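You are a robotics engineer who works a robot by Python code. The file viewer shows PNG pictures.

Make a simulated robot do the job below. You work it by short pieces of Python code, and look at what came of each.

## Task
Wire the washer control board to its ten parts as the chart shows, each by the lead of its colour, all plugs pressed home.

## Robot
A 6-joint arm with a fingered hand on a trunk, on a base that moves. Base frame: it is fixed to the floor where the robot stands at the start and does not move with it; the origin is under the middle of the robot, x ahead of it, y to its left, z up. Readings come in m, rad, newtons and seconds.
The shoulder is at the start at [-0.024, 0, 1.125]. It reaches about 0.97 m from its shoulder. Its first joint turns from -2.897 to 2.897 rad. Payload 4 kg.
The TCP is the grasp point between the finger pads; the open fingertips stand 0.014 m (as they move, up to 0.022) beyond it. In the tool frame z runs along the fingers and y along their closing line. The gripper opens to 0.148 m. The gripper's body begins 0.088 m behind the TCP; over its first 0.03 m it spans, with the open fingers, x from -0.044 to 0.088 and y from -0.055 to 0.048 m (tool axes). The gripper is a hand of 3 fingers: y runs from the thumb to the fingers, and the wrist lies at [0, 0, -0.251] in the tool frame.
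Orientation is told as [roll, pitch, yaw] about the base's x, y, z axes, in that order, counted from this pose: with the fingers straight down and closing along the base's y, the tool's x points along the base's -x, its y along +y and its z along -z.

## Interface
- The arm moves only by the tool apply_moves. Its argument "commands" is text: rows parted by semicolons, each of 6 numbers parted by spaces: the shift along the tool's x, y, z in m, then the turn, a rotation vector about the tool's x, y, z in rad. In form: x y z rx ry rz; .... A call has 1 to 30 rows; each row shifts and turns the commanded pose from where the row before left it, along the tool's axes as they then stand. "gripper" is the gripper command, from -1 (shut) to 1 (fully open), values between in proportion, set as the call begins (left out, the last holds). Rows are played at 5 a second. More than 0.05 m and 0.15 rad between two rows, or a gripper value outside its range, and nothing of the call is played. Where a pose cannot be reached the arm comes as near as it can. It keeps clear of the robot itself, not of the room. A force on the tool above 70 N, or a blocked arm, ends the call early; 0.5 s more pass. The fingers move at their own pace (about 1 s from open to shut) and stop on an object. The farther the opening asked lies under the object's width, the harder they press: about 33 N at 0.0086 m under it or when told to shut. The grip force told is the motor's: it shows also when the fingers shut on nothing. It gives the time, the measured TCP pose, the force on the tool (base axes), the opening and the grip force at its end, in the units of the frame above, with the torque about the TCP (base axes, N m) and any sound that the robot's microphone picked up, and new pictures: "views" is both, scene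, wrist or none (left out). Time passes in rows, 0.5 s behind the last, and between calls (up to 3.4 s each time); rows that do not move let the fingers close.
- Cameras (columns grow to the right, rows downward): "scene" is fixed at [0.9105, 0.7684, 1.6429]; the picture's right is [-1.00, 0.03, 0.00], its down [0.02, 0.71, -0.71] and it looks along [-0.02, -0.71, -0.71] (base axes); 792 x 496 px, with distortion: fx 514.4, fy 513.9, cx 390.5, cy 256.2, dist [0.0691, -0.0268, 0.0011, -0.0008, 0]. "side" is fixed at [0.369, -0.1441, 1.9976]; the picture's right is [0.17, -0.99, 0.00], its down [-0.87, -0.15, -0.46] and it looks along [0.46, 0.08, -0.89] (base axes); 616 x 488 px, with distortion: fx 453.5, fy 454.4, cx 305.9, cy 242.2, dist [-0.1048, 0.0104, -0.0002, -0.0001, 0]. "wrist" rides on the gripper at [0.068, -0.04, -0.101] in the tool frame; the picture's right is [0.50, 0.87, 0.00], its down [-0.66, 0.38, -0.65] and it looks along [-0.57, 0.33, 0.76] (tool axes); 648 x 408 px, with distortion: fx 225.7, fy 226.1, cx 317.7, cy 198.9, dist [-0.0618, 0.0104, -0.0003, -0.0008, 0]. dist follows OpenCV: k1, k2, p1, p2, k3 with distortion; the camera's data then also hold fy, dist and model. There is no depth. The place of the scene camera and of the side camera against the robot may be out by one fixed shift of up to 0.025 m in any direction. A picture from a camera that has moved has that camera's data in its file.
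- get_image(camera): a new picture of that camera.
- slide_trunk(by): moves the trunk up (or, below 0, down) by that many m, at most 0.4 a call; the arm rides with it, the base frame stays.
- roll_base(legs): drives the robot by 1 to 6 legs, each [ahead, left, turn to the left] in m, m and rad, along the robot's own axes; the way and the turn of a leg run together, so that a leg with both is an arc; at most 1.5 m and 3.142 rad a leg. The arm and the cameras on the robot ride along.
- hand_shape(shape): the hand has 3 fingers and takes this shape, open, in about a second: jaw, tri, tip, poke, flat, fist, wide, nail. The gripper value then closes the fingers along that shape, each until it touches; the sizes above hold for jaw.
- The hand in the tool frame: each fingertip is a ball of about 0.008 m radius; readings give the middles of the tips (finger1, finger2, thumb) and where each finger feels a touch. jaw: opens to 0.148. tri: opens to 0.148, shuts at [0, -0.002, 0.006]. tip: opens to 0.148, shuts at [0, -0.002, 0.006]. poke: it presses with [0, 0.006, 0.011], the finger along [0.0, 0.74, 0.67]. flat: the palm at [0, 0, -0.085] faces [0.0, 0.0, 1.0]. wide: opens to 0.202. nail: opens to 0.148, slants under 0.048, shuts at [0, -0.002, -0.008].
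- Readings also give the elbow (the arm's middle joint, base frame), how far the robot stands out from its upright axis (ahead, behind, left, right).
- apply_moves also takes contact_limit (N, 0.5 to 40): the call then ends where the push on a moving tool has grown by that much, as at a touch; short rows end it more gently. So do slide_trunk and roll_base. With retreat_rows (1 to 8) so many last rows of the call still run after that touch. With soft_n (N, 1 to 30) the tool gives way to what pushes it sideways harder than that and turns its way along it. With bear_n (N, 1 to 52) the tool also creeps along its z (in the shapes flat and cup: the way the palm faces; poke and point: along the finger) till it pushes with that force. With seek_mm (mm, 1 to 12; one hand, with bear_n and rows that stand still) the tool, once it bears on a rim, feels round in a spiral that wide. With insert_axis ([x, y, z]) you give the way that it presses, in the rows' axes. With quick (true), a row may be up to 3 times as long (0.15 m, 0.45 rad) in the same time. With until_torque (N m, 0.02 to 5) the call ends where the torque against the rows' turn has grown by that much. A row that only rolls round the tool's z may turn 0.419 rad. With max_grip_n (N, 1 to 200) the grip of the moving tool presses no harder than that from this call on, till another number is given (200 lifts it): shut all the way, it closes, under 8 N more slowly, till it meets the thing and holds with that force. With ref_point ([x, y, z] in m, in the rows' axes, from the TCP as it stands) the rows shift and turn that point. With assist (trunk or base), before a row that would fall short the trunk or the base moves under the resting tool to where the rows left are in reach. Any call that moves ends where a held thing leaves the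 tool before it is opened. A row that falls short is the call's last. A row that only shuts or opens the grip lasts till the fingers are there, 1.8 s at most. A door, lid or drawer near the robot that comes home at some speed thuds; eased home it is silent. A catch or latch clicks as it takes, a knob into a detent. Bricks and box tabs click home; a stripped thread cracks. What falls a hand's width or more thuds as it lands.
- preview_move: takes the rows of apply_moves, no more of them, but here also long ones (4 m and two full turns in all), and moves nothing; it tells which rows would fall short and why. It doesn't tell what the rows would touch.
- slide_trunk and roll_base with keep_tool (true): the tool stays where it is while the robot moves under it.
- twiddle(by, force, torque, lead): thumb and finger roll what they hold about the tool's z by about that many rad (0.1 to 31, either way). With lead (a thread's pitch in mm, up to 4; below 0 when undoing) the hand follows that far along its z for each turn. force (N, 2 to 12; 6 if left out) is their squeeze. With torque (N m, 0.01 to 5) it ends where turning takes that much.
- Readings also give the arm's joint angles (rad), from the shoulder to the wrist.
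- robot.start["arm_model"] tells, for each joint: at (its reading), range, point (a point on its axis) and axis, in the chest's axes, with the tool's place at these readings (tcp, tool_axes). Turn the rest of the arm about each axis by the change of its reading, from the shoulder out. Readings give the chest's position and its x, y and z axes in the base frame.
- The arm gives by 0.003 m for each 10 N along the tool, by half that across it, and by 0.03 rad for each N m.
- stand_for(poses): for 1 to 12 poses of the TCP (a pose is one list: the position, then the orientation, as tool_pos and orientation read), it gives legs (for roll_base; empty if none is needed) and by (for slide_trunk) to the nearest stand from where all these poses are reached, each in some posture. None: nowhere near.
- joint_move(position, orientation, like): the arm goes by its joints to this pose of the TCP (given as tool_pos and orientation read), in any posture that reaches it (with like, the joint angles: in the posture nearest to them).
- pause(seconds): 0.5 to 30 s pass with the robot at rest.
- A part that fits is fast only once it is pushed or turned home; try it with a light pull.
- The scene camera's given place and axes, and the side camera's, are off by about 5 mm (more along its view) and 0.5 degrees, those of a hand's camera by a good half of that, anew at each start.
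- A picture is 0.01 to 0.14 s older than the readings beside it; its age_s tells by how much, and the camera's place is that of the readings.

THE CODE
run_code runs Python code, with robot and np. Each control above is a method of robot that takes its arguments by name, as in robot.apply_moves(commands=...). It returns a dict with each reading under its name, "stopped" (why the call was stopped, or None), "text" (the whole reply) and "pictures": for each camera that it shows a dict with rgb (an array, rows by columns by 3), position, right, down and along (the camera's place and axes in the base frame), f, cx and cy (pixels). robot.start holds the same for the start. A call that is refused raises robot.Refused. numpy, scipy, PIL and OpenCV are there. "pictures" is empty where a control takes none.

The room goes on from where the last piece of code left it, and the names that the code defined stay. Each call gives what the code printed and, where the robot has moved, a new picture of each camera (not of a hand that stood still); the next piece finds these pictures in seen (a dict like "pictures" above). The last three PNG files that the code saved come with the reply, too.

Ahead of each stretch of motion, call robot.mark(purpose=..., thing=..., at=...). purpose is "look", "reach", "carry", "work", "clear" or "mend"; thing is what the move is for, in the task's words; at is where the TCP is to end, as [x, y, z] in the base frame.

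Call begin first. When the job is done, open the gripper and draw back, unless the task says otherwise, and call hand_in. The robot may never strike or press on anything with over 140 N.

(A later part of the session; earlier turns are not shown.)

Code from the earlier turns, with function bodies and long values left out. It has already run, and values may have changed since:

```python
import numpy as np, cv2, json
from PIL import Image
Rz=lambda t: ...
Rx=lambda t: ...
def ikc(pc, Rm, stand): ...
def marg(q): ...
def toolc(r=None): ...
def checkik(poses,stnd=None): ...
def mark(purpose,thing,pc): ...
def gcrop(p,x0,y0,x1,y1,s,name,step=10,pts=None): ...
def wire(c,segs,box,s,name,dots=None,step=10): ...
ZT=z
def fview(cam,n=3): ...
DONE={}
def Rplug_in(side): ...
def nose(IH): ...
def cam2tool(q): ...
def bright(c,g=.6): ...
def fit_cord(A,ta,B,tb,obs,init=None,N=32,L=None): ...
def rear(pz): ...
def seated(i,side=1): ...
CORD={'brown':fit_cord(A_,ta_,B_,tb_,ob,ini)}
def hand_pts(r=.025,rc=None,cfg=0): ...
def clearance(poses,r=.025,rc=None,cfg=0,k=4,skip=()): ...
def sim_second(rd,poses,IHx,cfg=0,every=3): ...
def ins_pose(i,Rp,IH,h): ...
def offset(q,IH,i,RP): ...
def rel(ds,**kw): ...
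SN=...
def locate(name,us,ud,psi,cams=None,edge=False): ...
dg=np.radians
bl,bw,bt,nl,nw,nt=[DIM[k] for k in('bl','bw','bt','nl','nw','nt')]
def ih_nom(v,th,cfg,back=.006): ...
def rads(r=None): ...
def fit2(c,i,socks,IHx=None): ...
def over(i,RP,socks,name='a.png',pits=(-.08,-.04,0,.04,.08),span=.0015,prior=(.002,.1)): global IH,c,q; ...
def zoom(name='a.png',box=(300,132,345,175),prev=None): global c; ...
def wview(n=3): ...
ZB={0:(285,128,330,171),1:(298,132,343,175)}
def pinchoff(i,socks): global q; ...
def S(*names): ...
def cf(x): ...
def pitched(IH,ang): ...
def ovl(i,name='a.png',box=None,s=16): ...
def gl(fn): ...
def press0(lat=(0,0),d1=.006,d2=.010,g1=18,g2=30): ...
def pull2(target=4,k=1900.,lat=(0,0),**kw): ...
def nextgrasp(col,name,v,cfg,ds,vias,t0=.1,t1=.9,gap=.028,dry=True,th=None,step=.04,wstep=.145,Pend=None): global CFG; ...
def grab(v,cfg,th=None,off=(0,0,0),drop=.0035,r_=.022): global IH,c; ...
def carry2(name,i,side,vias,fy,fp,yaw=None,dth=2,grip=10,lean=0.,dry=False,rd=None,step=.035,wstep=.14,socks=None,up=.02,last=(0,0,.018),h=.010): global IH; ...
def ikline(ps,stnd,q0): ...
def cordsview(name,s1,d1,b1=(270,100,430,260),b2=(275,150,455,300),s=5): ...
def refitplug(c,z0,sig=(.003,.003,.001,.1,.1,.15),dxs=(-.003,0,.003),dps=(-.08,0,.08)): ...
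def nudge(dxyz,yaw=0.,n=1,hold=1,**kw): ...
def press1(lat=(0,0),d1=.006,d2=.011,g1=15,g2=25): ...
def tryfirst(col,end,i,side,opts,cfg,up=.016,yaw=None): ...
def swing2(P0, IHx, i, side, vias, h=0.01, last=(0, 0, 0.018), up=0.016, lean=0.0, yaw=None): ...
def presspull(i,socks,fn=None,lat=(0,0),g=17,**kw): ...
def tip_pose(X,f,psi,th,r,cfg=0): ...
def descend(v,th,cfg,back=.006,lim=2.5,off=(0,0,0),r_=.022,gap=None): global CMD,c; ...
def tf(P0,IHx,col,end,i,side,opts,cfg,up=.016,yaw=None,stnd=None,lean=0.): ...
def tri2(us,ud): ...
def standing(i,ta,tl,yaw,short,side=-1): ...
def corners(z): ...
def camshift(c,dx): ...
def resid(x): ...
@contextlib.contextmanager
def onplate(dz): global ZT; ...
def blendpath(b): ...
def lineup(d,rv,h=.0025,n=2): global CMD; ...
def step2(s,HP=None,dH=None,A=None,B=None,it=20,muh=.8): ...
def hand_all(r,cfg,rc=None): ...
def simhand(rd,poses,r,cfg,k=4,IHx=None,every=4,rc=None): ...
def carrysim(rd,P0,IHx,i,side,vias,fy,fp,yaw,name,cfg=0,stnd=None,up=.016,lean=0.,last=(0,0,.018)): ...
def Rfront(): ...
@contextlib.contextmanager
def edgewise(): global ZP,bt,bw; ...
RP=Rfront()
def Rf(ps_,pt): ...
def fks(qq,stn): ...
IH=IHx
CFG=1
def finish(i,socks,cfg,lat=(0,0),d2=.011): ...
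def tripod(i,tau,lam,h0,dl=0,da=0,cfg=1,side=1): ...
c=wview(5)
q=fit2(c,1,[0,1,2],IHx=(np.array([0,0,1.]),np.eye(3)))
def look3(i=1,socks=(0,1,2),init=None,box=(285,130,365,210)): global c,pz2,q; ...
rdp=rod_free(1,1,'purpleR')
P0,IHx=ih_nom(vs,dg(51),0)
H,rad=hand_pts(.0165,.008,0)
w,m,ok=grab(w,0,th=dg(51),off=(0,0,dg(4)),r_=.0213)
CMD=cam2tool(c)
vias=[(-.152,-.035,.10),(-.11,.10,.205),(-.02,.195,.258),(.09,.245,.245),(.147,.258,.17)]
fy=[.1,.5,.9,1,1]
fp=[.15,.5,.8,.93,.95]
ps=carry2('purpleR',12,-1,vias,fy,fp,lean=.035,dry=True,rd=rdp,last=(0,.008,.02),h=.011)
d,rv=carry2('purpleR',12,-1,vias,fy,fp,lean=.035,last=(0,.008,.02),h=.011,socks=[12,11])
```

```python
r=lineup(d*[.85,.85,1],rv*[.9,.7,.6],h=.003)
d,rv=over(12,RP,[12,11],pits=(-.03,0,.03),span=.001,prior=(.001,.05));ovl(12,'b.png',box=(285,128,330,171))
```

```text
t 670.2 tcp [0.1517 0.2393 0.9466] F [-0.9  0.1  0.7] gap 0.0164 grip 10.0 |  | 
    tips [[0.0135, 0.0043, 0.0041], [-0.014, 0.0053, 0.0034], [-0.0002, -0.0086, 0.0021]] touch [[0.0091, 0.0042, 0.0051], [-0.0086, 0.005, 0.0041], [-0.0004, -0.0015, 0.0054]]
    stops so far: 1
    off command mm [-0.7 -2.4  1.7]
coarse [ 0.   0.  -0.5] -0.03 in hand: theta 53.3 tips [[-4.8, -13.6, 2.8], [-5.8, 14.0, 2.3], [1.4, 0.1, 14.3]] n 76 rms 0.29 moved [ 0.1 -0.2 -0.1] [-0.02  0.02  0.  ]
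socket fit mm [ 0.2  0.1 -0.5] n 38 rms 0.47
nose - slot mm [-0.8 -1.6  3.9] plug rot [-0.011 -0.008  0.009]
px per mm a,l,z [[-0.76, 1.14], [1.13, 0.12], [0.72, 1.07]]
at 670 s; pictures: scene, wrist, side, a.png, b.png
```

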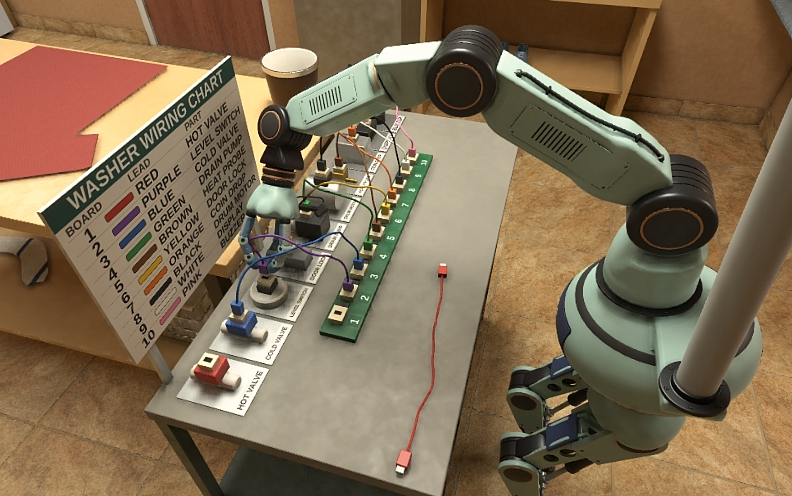

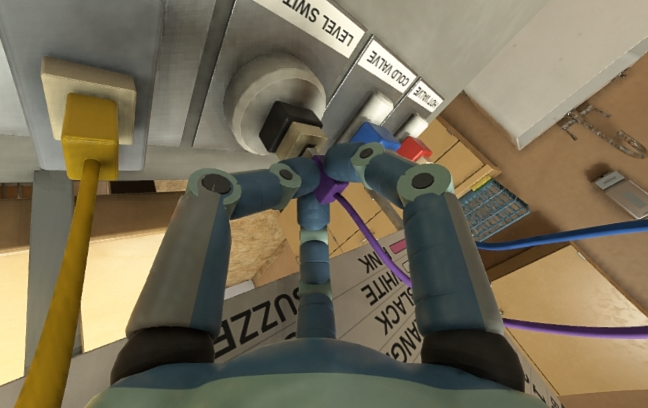

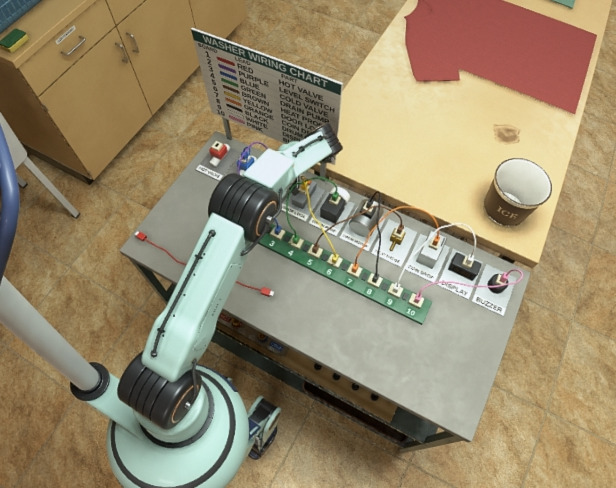

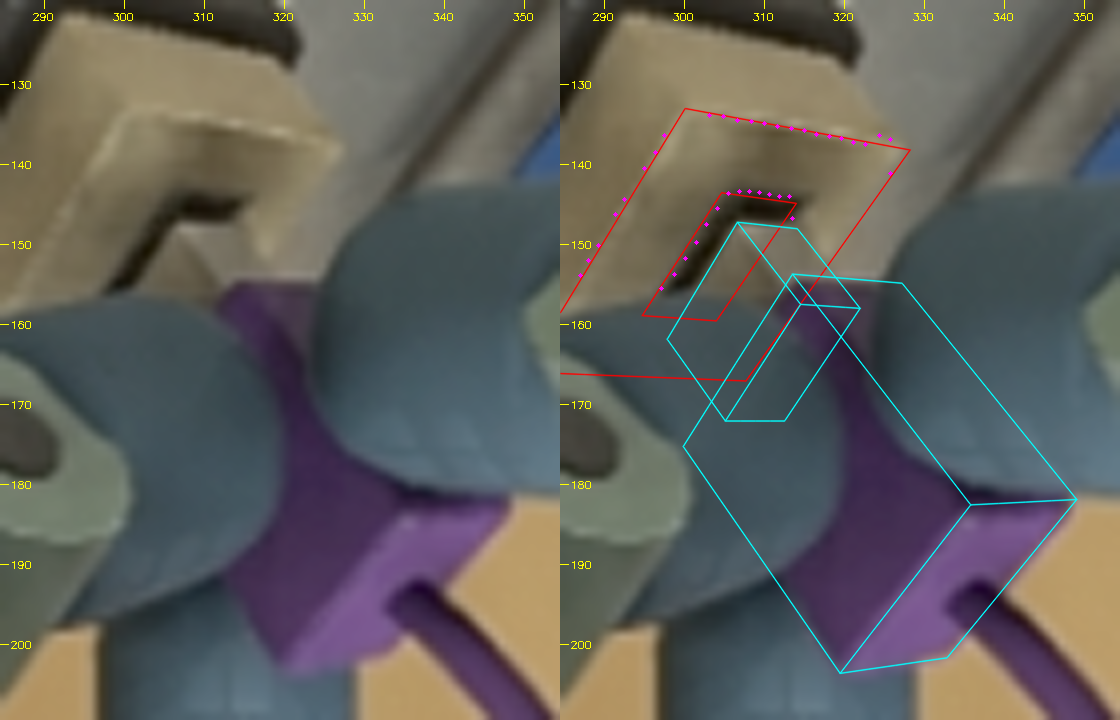

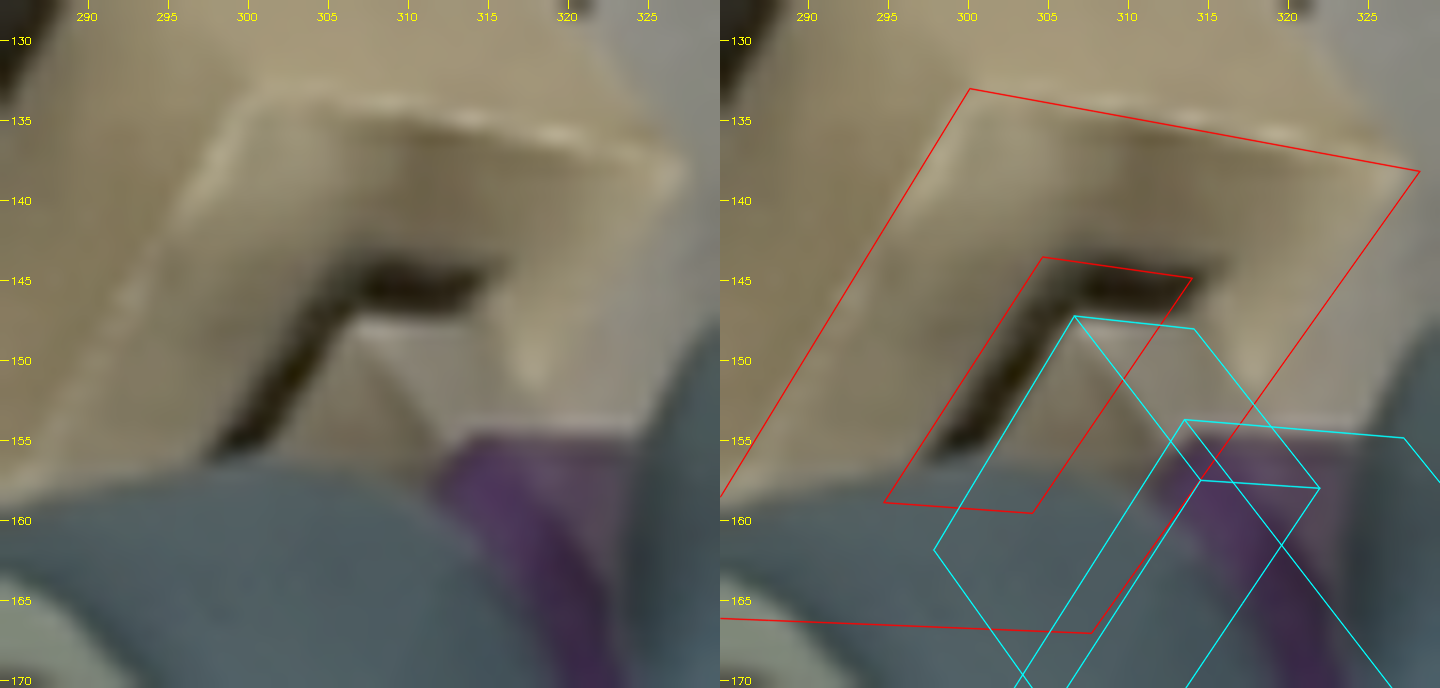

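```python
mark('work','purple lead, plug into level switch',CMD[0]+[0,.002,-.012])
r=rel([[.0006,.0022,-.001]]+[[0,0,-.0016]]*6,contact_limit=3.5);print(rads())
zoom(box=ZB[CFG]);pinchoff(12,[12,11]);offset(q,IH,12,RP)
```

```text
t 671.9 tcp [0.1535 0.2425 0.9401] F [ 0.1 -0.4  1.2] gap 0.0161 grip 9.5 | stopped in row 6: the force on the tool changed by as much as was aske | 
    tips [[0.0137, 0.0044, 0.0052], [-0.0149, 0.0046, 0.0058], [0.0, -0.0074, 0.0018]] touch [[0.0092, 0.0047, 0.0047], [-0.009, 0.0052, 0.0057], [0.0, -0.0006, 0.0056]]
    stops so far: 1
    off command mm [0. 0. 0.]
r [14.4 15.6  7.4] touch [1, 1, 1]
socket fit mm [ 0.2 -1.3 -1.6] n 32 rms 0.52
pinch - slot mm [ 0.3 -2.3 22.6] hand tilt 36.2
nose - slot mm [ 0.7 -0.7 -2.1] plug rot [-0.009 -0.007  0.011]
at 672 s; pictures: scene, wrist, side, a.png
```

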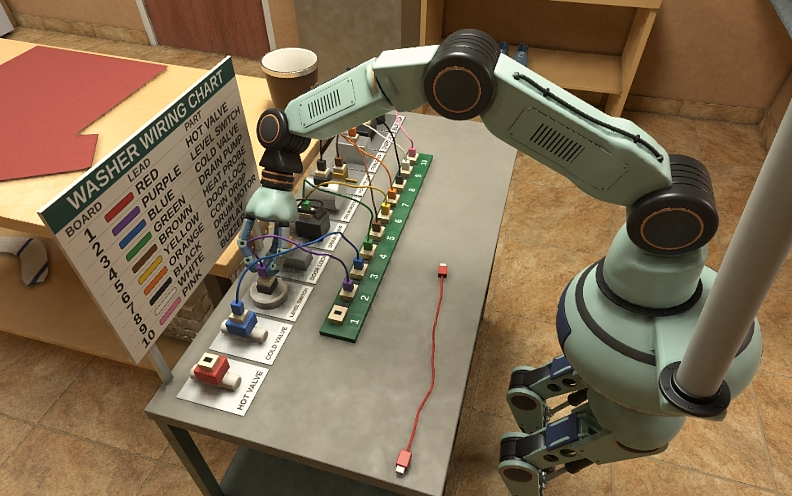

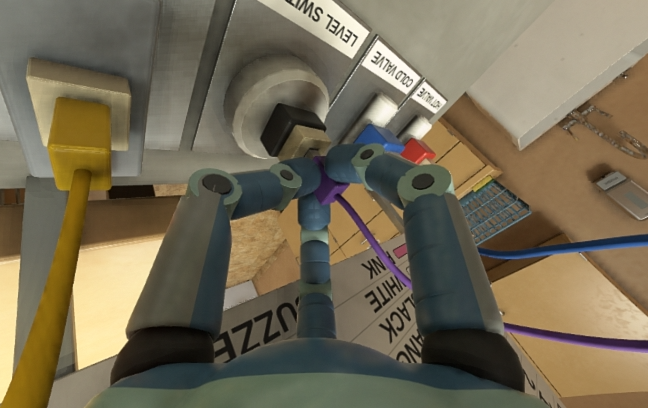

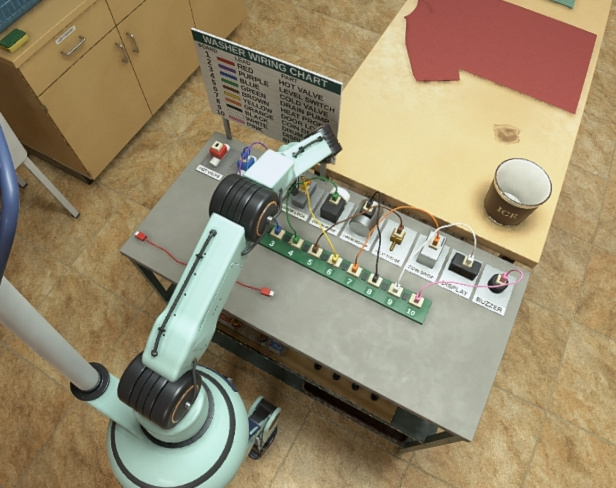

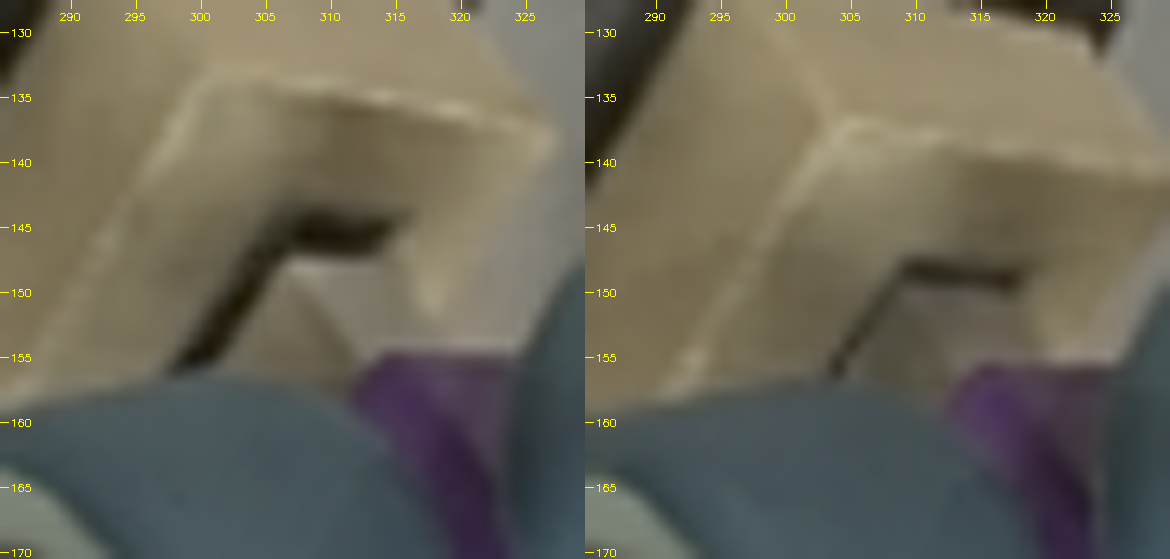

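```python
ok=presspull(12,[12,11],fn=press0,lat=(0,.0003));print(ok)
```

```text
t 672.7 tcp [0.1531 0.2413 0.9374] F [-0.7 -1.5  5.9] gap 0.0163 grip 18.3 |  | 
    tips [[0.0137, 0.0044, 0.0046], [-0.0143, 0.0051, 0.0039], [-0.0007, -0.0054, -0.0003]] touch [[0.0083, 0.0044, 0.0047], [-0.0093, 0.0056, 0.0035], [0.0001, -0.0015, 0.0052]]
    stops so far: 1
    off command mm [-0.3 -1.5  3.3]
snap False r [14.4 15.2  5.4] touch [1, 1, 1]
t 673.8 tcp [0.1532 0.241  0.931 ] F [ 0.6 -1.2 13.4] gap 0.0167 grip 29.8 |  | snap
    tips [[0.0137, 0.0044, 0.0046], [-0.0132, 0.0056, 0.0043], [0.0004, -0.0024, -0.0013]] touch [[0.0093, 0.0056, 0.0048], [-0.0094, 0.0051, 0.0042], [-0.0009, 0.0005, 0.0049]]
    heard: snap
    stops so far: 1
    off command mm [-0.2 -1.8  6.9]
snap True r [14.4 14.3  2.4] touch [1, 1, 1]
t 675.2 tcp [0.1531 0.2421 0.9326] F [-0.2 -2.4 -2.3] gap 0.0161 grip 17.3 |  | 
    tips [[0.0132, 0.0033, 0.0043], [-0.0143, 0.0047, 0.0037], [0.0001, -0.0073, 0.0017]] touch [[0.0091, 0.0039, 0.0045], [-0.0091, 0.0041, 0.003], [0.0004, -0.0004, 0.0042]]
    stops so far: 1
    off command mm [-0.4 -0.7 -0.7]
r [13.6 15.1  7.3] touch [1, 1, 1]
socket fit mm [ 0.3 -1.1 -0.9] n 11 rms 0.27
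pinch - slot mm [ 0.1 -3.1 15.8] hand tilt 36.1
True
at 675 s; pictures: scene, wrist, side, a.png
```

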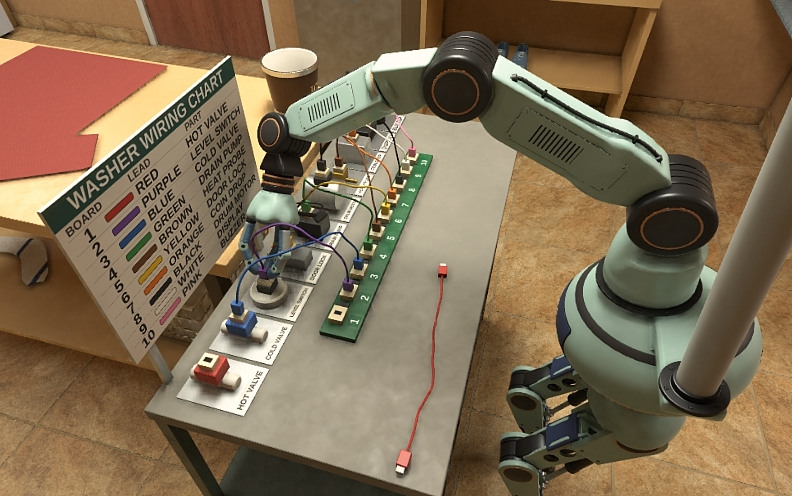

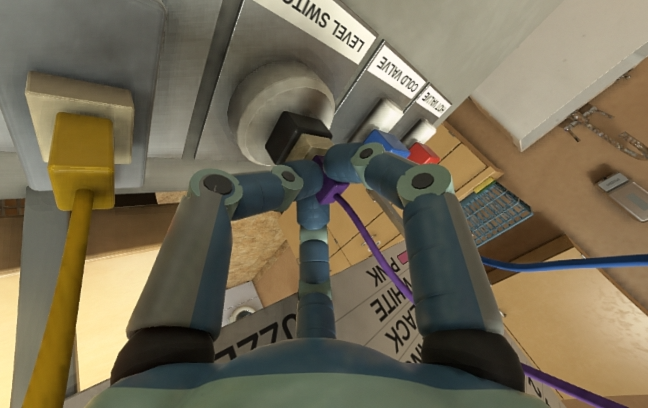

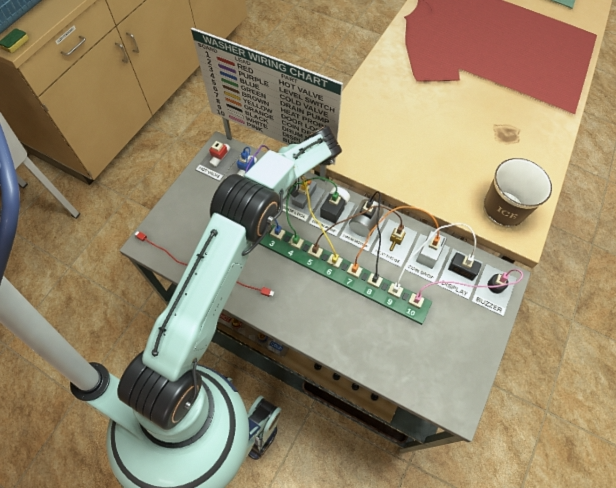

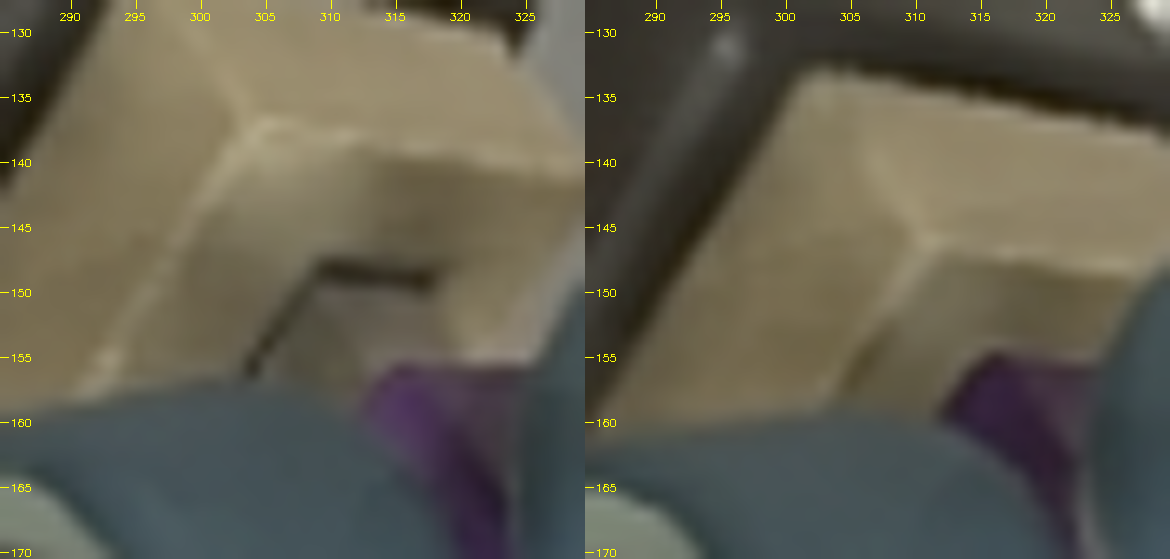

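```python
DONE[12]='purple'
rq=sim_second(rdp,[P0]+ps+[ins_pose(12,RP,IH,-nl)]*10,IH,0);CORD['purple']=rq.curve()
sc=fview('scene');dc=fview('side');c=wview(4)
segs=[(X[i],X[i+1],(255,0,255)) for X in CORD.values() for i in range(0,len(X)-1,2)]
Image.fromarray(np.hstack([gcrop(dict(sc,rgb=bright(sc,.8)),220,160,390,330,5,None,10),wire(dict(sc,rgb=bright(sc,.8)),segs,(220,160,390,330),5,None,step=10)])).save('a.png')
Image.fromarray(gcrop(dict(dc,rgb=bright(dc,.8)),215,115,365,255,6,None,10)).save('b.png')
wire(dict(c,rgb=bright(c,.8)),[(X[i],X[i+1],(255,0,255)) for k,X in CORD.items() if k in('purple','blue','yellow') for i in range(0,len(X)-1) if min((X[i]-c['position'])@c['along'],(X[i+1]-c['position'])@c['along'])>.02],(0,0,648,408),2,'c.png',step=50);
```

```text
hand-cord mm [14 12  9 15 26 32 34 36 37 35 31 27 27 29 31 29 29 29 29 29 29 29] twist 3.33
at 675 s; pictures: a.png, b.png, c.png
```

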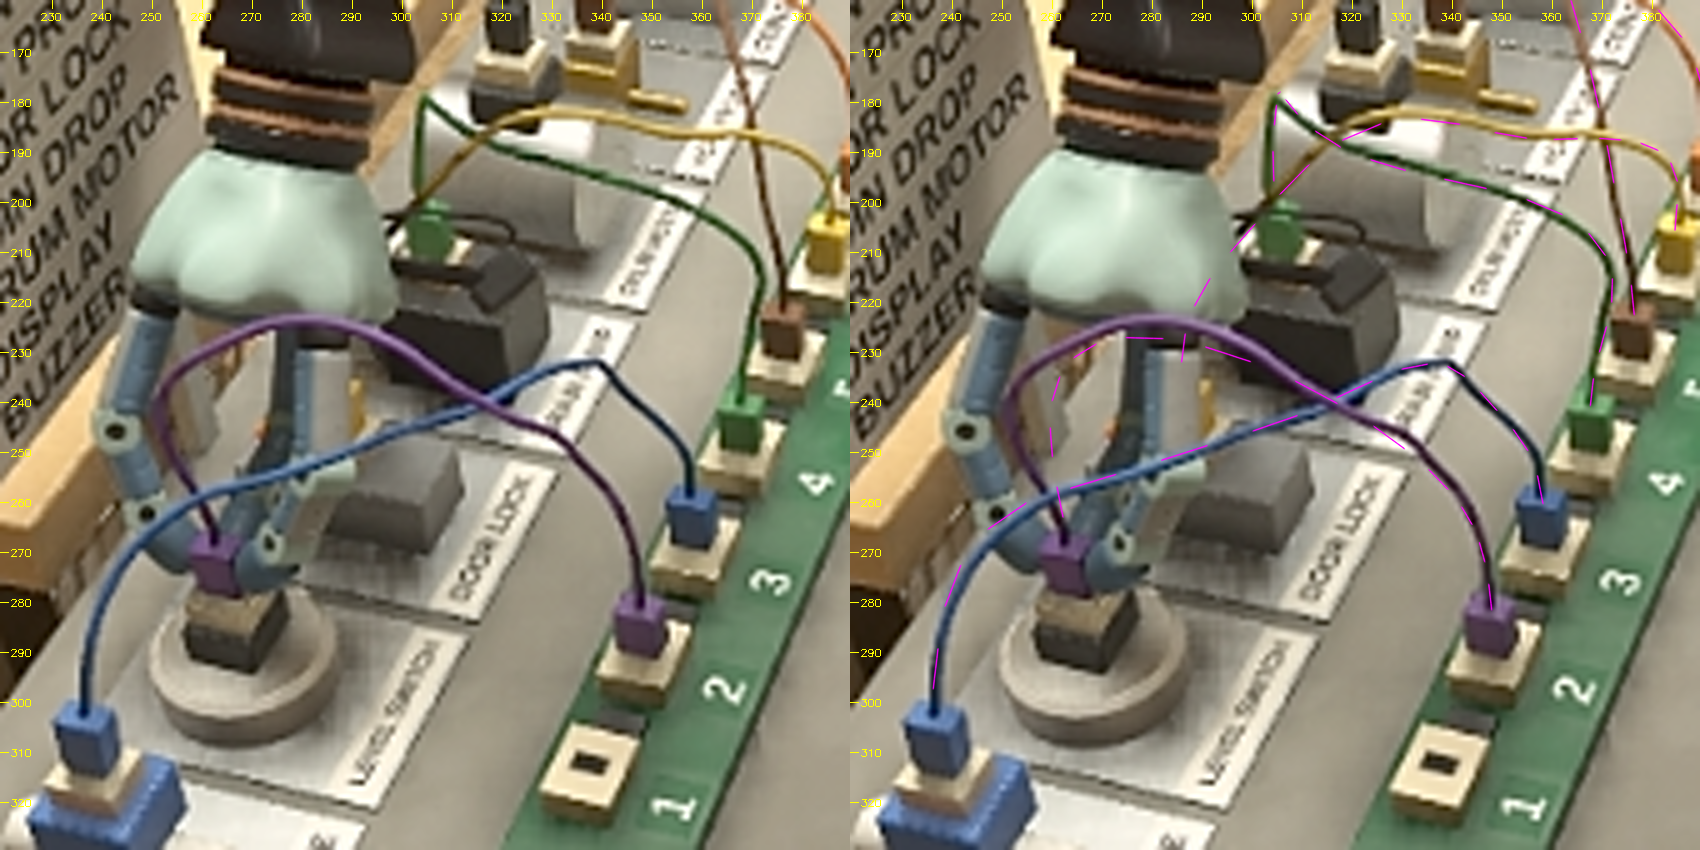

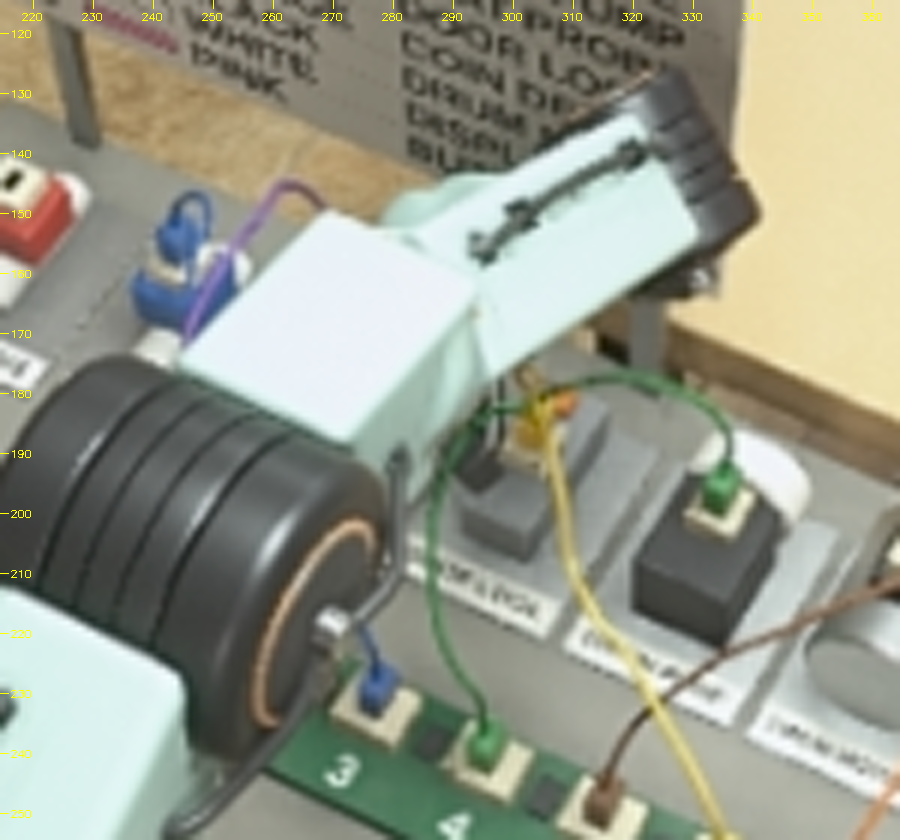

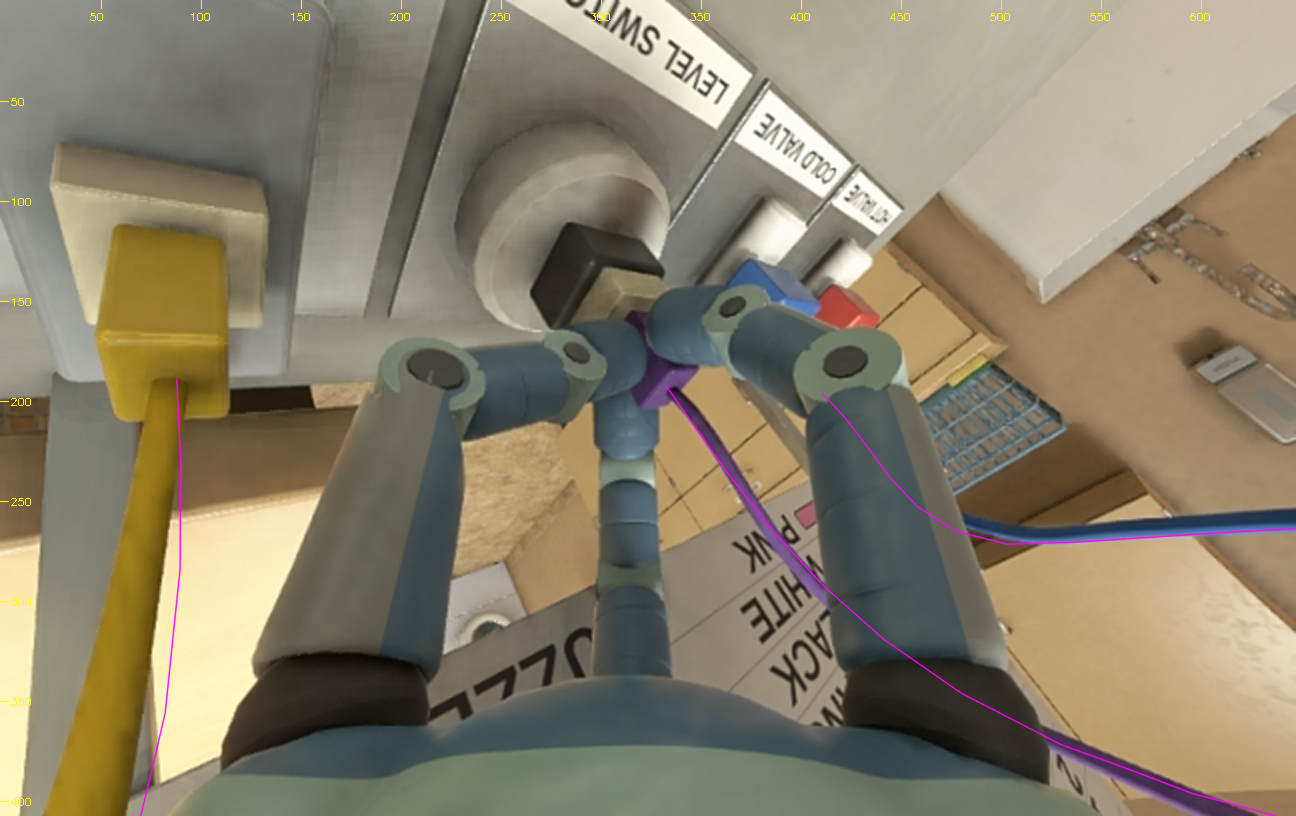

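```python
A,B=rear(seated(1))[0],rear(seated(12))[0]
ps_=[(347.5,275),(345.5,266),(341,257),(336,251),(330,246),(321,242.5),(311,237),(301,229),(291,224.5),(281,223),(271,225),(261,230),(254,235.5),(251.5,242),(253.5,250),(258,259),(261,265)]
pd_=[(246,170.5),(250,162),(254,155),(258,149),(262,145.3),(266,146),(268.5,148.5)]
pw_=[(350,210),(370,241),(392,275),(410,297),(530,368),(570,387),(600,403)]
CORD['purple']=fit_cord(A,[0,0,1],B,[0,0,1],[(sc,ps_),(dc,pd_)],init=CORD['purple'],N=24)
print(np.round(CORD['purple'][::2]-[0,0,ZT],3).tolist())
vR=locate('redR',(442,268.5),(266,291),dg(-80));import shutil;shutil.copy('a.png','b.png')
vL=locate('redL',(403,458),(141,236),dg(100));print(vR,np.degrees(vR[2]),vL,np.degrees(vL[2]))
wire(dict(c,rgb=bright(c,.8)),[(X[i],X[i+1],(255,0,255)) for k,X in CORD.items() if k in('purple',) for i in range(0,len(X)-1) if min((X[i]-c['position'])@c['along'],(X[i+1]-c['position'])@c['along'])>.02],(0,0,648,408),2,'c.png',step=50);
S('sim_first','carrysim','obstacles','ikc','leg_to');import inspect
```

```text
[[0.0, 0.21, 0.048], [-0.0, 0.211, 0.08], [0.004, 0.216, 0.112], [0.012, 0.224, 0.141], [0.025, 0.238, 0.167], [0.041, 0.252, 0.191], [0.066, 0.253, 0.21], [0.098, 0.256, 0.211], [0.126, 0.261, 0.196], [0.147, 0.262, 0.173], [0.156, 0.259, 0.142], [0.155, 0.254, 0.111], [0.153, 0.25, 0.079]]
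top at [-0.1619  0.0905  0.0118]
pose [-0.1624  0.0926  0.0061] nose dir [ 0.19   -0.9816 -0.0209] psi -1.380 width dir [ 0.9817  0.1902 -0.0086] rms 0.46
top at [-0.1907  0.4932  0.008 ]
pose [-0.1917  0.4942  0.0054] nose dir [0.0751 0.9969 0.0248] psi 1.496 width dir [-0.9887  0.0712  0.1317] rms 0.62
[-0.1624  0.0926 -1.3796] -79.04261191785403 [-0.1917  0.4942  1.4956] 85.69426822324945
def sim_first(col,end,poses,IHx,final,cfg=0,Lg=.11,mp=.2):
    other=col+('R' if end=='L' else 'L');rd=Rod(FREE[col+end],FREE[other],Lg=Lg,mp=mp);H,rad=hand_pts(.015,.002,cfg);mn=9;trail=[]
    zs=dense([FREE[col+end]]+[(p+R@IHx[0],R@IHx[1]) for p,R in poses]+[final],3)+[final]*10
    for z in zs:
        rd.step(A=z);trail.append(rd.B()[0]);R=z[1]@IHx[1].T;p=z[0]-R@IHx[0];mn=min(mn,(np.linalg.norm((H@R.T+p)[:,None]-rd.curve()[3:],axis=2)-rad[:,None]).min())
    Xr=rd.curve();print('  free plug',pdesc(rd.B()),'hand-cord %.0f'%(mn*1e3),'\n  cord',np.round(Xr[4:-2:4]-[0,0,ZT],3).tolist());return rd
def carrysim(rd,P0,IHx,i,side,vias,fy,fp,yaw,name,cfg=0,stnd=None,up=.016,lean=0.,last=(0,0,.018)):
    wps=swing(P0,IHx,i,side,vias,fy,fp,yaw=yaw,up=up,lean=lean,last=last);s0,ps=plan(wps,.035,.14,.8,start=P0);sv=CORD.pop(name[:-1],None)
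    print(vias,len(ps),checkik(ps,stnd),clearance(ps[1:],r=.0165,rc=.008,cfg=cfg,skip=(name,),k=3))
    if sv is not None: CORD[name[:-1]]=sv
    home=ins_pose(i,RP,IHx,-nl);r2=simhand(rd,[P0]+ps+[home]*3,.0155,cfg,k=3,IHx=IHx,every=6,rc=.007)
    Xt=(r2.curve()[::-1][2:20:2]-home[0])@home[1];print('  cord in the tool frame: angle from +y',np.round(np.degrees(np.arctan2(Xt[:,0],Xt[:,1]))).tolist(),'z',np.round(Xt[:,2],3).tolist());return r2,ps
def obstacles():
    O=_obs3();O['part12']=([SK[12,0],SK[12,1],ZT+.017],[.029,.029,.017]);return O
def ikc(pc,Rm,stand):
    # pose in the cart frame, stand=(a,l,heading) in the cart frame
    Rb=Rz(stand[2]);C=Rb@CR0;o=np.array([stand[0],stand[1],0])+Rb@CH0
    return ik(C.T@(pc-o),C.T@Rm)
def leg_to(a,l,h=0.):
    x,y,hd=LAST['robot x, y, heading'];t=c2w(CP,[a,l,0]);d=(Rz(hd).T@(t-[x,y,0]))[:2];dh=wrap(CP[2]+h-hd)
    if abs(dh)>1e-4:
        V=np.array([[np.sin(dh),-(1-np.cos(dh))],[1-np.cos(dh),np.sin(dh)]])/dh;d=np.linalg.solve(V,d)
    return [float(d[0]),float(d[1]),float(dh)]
at 675 s; pictures: b.png, a.png, c.png
```

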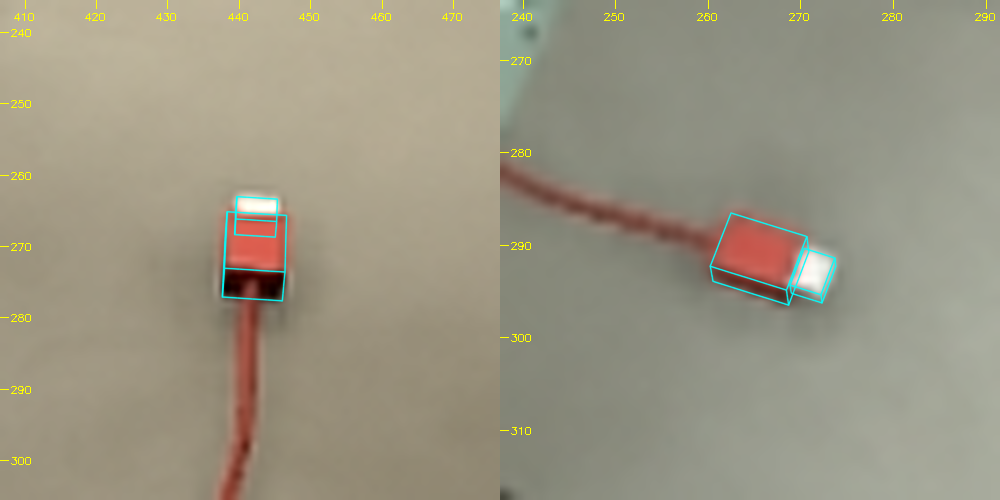

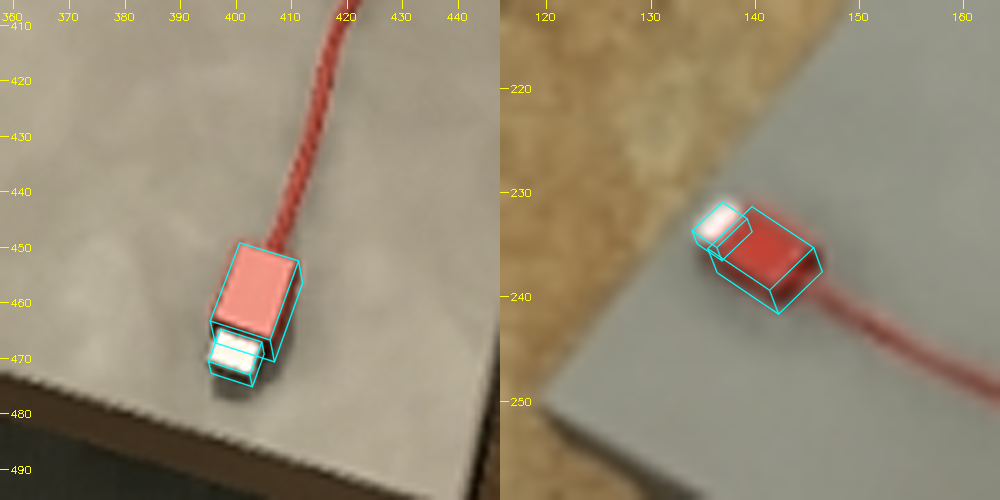

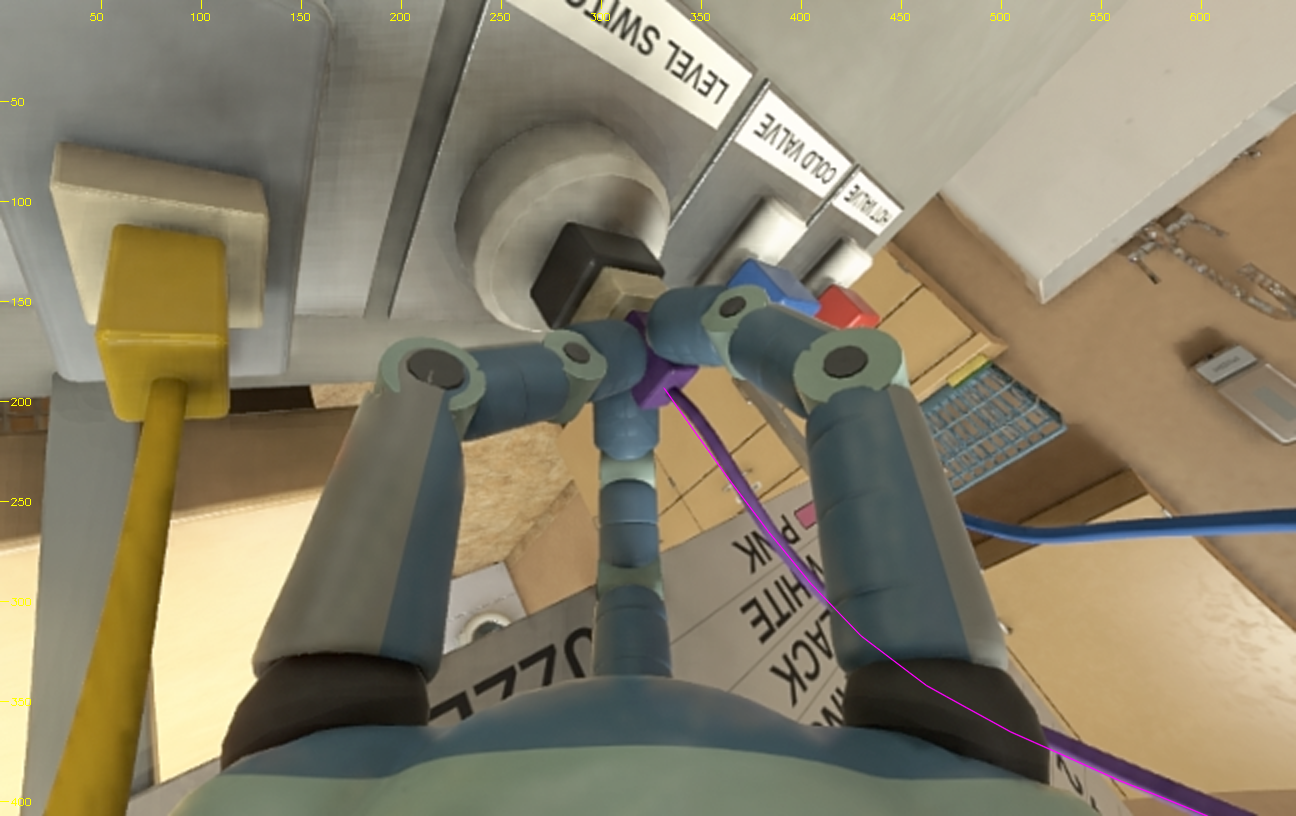

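```python
def mg(P,st):
    s,d=ikc(P[0],P[1],np.array([-.4766,st,0.]))
    return '  -- ' if not s else '%5.2f'%max(marg(q_) for q_ in s)
sts=(.1,.18,.24,.3,.36,.42)
print(' '*22,sts)
for cfg in(0,1):
    for nm,v_ in(('L',vL),('R',vR)):
        P,IHx=ih_nom(v_,dg(51),cfg);print('grasp',nm,cfg,' '*12,[mg(P,s) for s in sts],clearance([P],r=.0215,cfg=cfg,k=2,skip=('redL','redR','table','cord red')))
    IHx=pitched(IHx,0) if False else IHx
    for i in(0,10):
        for side in(1,-1):
            P=ins_pose(i,Rplug_in(side),IHx,-nl);print('ins',SN[i][:9],i,side,cfg,[mg(P,s) for s in sts],clearance([P,ins_pose(i,Rplug_in(side),IHx,.03)],r=.0165,rc=.008,cfg=cfg,k=3,skip=('sock%d'%i,)))
```

```text
(0.1, 0.18, 0.24, 0.3, 0.36, 0.42)
grasp L 0              [' 0.27', ' 0.16', ' 0.11', ' 0.09', ' 0.11', ' 0.17'] [((142.3, 0, 37), 'board'), ((168.4, 0, 47), 'cord purple')]
grasp R 0              [' 0.28', ' 0.17', ' 0.12', ' 0.11', ' 0.13', ' 0.19'] [((72.6, 0, 20), 'board'), ((104.5, 0, 20), 'sock2')]
ins board soc 0 1 0 [' 0.50', ' 0.51', ' 0.52', ' 0.56', ' 0.63', ' 0.69'] [((10.5, 0, 28), 'board'), ((22.5, 0, 28), 'table'), ((40.7, 0, 0), 'sock1')]
ins board soc 0 -1 0 [' 0.71', ' 0.63', ' 0.56', ' 0.52', ' 0.51', ' 0.50'] [((-25.2, 0, 44), 'cord blue'), ((-17.7, 0, 46), 'cord green'), ((-9.0, 0, 30), 'plug1')]
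ins the hot v 10 1 0 ['  -- ', '  -- ', '  -- ', '  -- ', ' 0.45', ' 0.58'] [((7.2, 0, 24), 'part10'), ((18.1, 0, 8), 'chart'), ((22.1, 0, 8), 'postL')]
ins the hot v 10 -1 0 [' 0.87', ' 0.93', ' 0.89', ' 0.83', ' 0.76', ' 0.68'] [((-2.6, 0, 39), 'cord blue'), ((4.9, 0, 33), 'plug11'), ((7.2, 0, 24), 'part10')]
grasp L 1              [' 0.27', ' 0.16', ' 0.11', ' 0.09', ' 0.11', ' 0.17'] [((142.3, 0, 41), 'board'), ((168.4, 0, 47), 'cord purple')]
grasp R 1              [' 0.28', ' 0.17', ' 0.12', ' 0.11', ' 0.13', ' 0.19'] [((72.6, 0, 32), 'board'), ((90.7, 0, 42), 'cord blue')]
ins board soc 0 1 1 [' 0.69', ' 0.82', ' 0.91', ' 0.83', ' 0.78', ' 0.75'] [((10.5, 0, 4), 'board'), ((22.5, 0, 4), 'table'), ((40.7, 0, 24), 'sock1')]
ins board soc 0 -1 1 [' 0.75', ' 0.78', ' 0.83', ' 0.90', ' 0.82', ' 0.73'] [((-25.2, 0, 44), 'cord blue'), ((-17.7, 0, 46), 'cord green'), ((-9.0, 0, 6), 'plug1')]
ins the hot v 10 1 1 ['  -- ', '  -- ', '  -- ', '  -- ', ' 0.45', ' 0.58'] [((7.2, 0, 0), 'part10'), ((18.1, 0, 20), 'chart'), ((22.1, 0, 20), 'postL')]
ins the hot v 10 -1 1 [' 0.48', ' 0.62', ' 0.70', ' 0.77', ' 0.76', ' 0.68'] [((-18.0, 0, 42), 'chart'), ((-2.6, 0, 37), 'cord blue'), ((4.9, 0, 9), 'plug11')]
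at 675 s; pictures: none, as the robot has not moved
```

```python
CMD=toolc();p0,R0=cam2tool(fit2(c,12,[12,11]));dk=CMD[0]-p0
Hh,rr=hand_pts(.021,None,0)
dense_={k:np.r_[X,(X[1:]+X[:-1])/2] for k,X in CORD.items() if k in('purple','green','yellow','blue')}
def cdist(P):
    X=Hh@P[1].T+P[0];o={}
    for k,Y in dense_.items():
        d=np.linalg.norm(X[:,None]-Y,axis=2).min(1)-rr-.002;o[k]=(int(round(d.min()*1e3)),int(d.argmin()))
    d=.221-X[:,0]-rr;o['chart']=(int(round(d.min()*1e3)),int(d.argmin()));return o
def ex(da,dl,dz,ti,yw): return p0+[da,dl,dz],Rz(dg(yw))@Rx(-dg(ti))@R0
for P in (ex(0,0,0,0,0),): print(cdist(P),np.round(-P[1][:,2],2))
path=[(0,0,.002,0,0),(0,-.002,.010,1,0),(0,-.008,.024,5,0),(0,-.018,.042,11,0),(0,-.027,.065,16,0),(-.002,-.032,.095,18,0),(-.008,-.034,.13,18,0),(-.018,-.033,.165,16,0),(-.04,-.02,.195,12,0)]
for t in path: P=ex(*t);print(t,np.round(-P[1][:,2],2),'cam',np.round(Hh[42]@P[1].T+P[0]-[0,0,ZT],3),cdist(P),checkik([P]))
```

```text
socket fit mm [ 0.3 -1.  -0.9] n 12 rms 0.24
{'green': (25, 46), 'yellow': (0, 39), 'blue': (49, 42), 'purple': (8, 12), 'chart': (11, 47)} [-0.02 -0.59  0.81]
(0, 0, 0.002, 0, 0) [-0.02 -0.59  0.81] cam [0.077 0.141 0.133] {'green': (27, 46), 'yellow': (1, 39), 'blue': (50, 42), 'purple': (8, 12), 'chart': (11, 47)} margin 0.90 reach 0.651 jump 0.00
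(0, -0.002, 0.01, 1, 0) [-0.02 -0.57  0.82] cam [0.077 0.141 0.143] {'green': (26, 42), 'yellow': (4, 35), 'blue': (51, 42), 'purple': (7, 12), 'chart': (11, 47)} margin 0.89 reach 0.651 jump 0.03
(0, -0.008, 0.024, 5, 0) [-0.02 -0.52  0.86] cam [0.077 0.139 0.164] {'green': (8, 42), 'yellow': (7, 33), 'blue': (50, 8), 'purple': (8, 12), 'chart': (11, 47)} margin 0.89 reach 0.652 jump 0.11
(0, -0.018, 0.042, 11, 0) [-0.02 -0.42  0.91] cam [0.077 0.137 0.191] {'green': (-2, 42), 'yellow': (9, 32), 'blue': (47, 8), 'purple': (14, 12), 'chart': (11, 47)} margin 0.88 reach 0.655 jump 0.24
(0, -0.027, 0.065, 16, 0) [-0.02 -0.34  0.94] cam [0.077 0.135 0.222] {'green': (20, 42), 'yellow': (20, 30), 'blue': (50, 8), 'purple': (24, 12), 'chart': (11, 47)} margin 0.84 reach 0.660 jump 0.35
(-0.002, -0.032, 0.095, 18, 0) [-0.02 -0.31  0.95] cam [0.075 0.133 0.254] {'green': (51, 42), 'yellow': (34, 28), 'blue': (57, 4), 'purple': (25, 8), 'chart': (13, 47)} margin 0.78 reach 0.664 jump 0.40
(-0.008, -0.034, 0.13, 18, 0) [-0.02 -0.31  0.95] cam [0.069 0.131 0.289] {'green': (62, 32), 'yellow': (52, 28), 'blue': (66, 4), 'purple': (26, 4), 'chart': (19, 47)} margin 0.72 reach 0.667 jump 0.40
(-0.018, -0.033, 0.165, 16, 0) [-0.02 -0.34  0.94] cam [0.059 0.129 0.322] {'green': (78, 29), 'yellow': (73, 28), 'blue': (81, 0), 'purple': (37, 0), 'chart': (29, 47)} margin 0.67 reach 0.666 jump 0.37
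(-0.04, -0.02, 0.195, 12, 0) [-0.02 -0.41  0.91] cam [0.037 0.136 0.346] {'green': (96, 28), 'yellow': (97, 28), 'blue': (90, 0), 'purple': (48, 0), 'chart': (51, 47)} margin 0.67 reach 0.653 jump 0.34
at 675 s; pictures: none, as the robot has not moved
```

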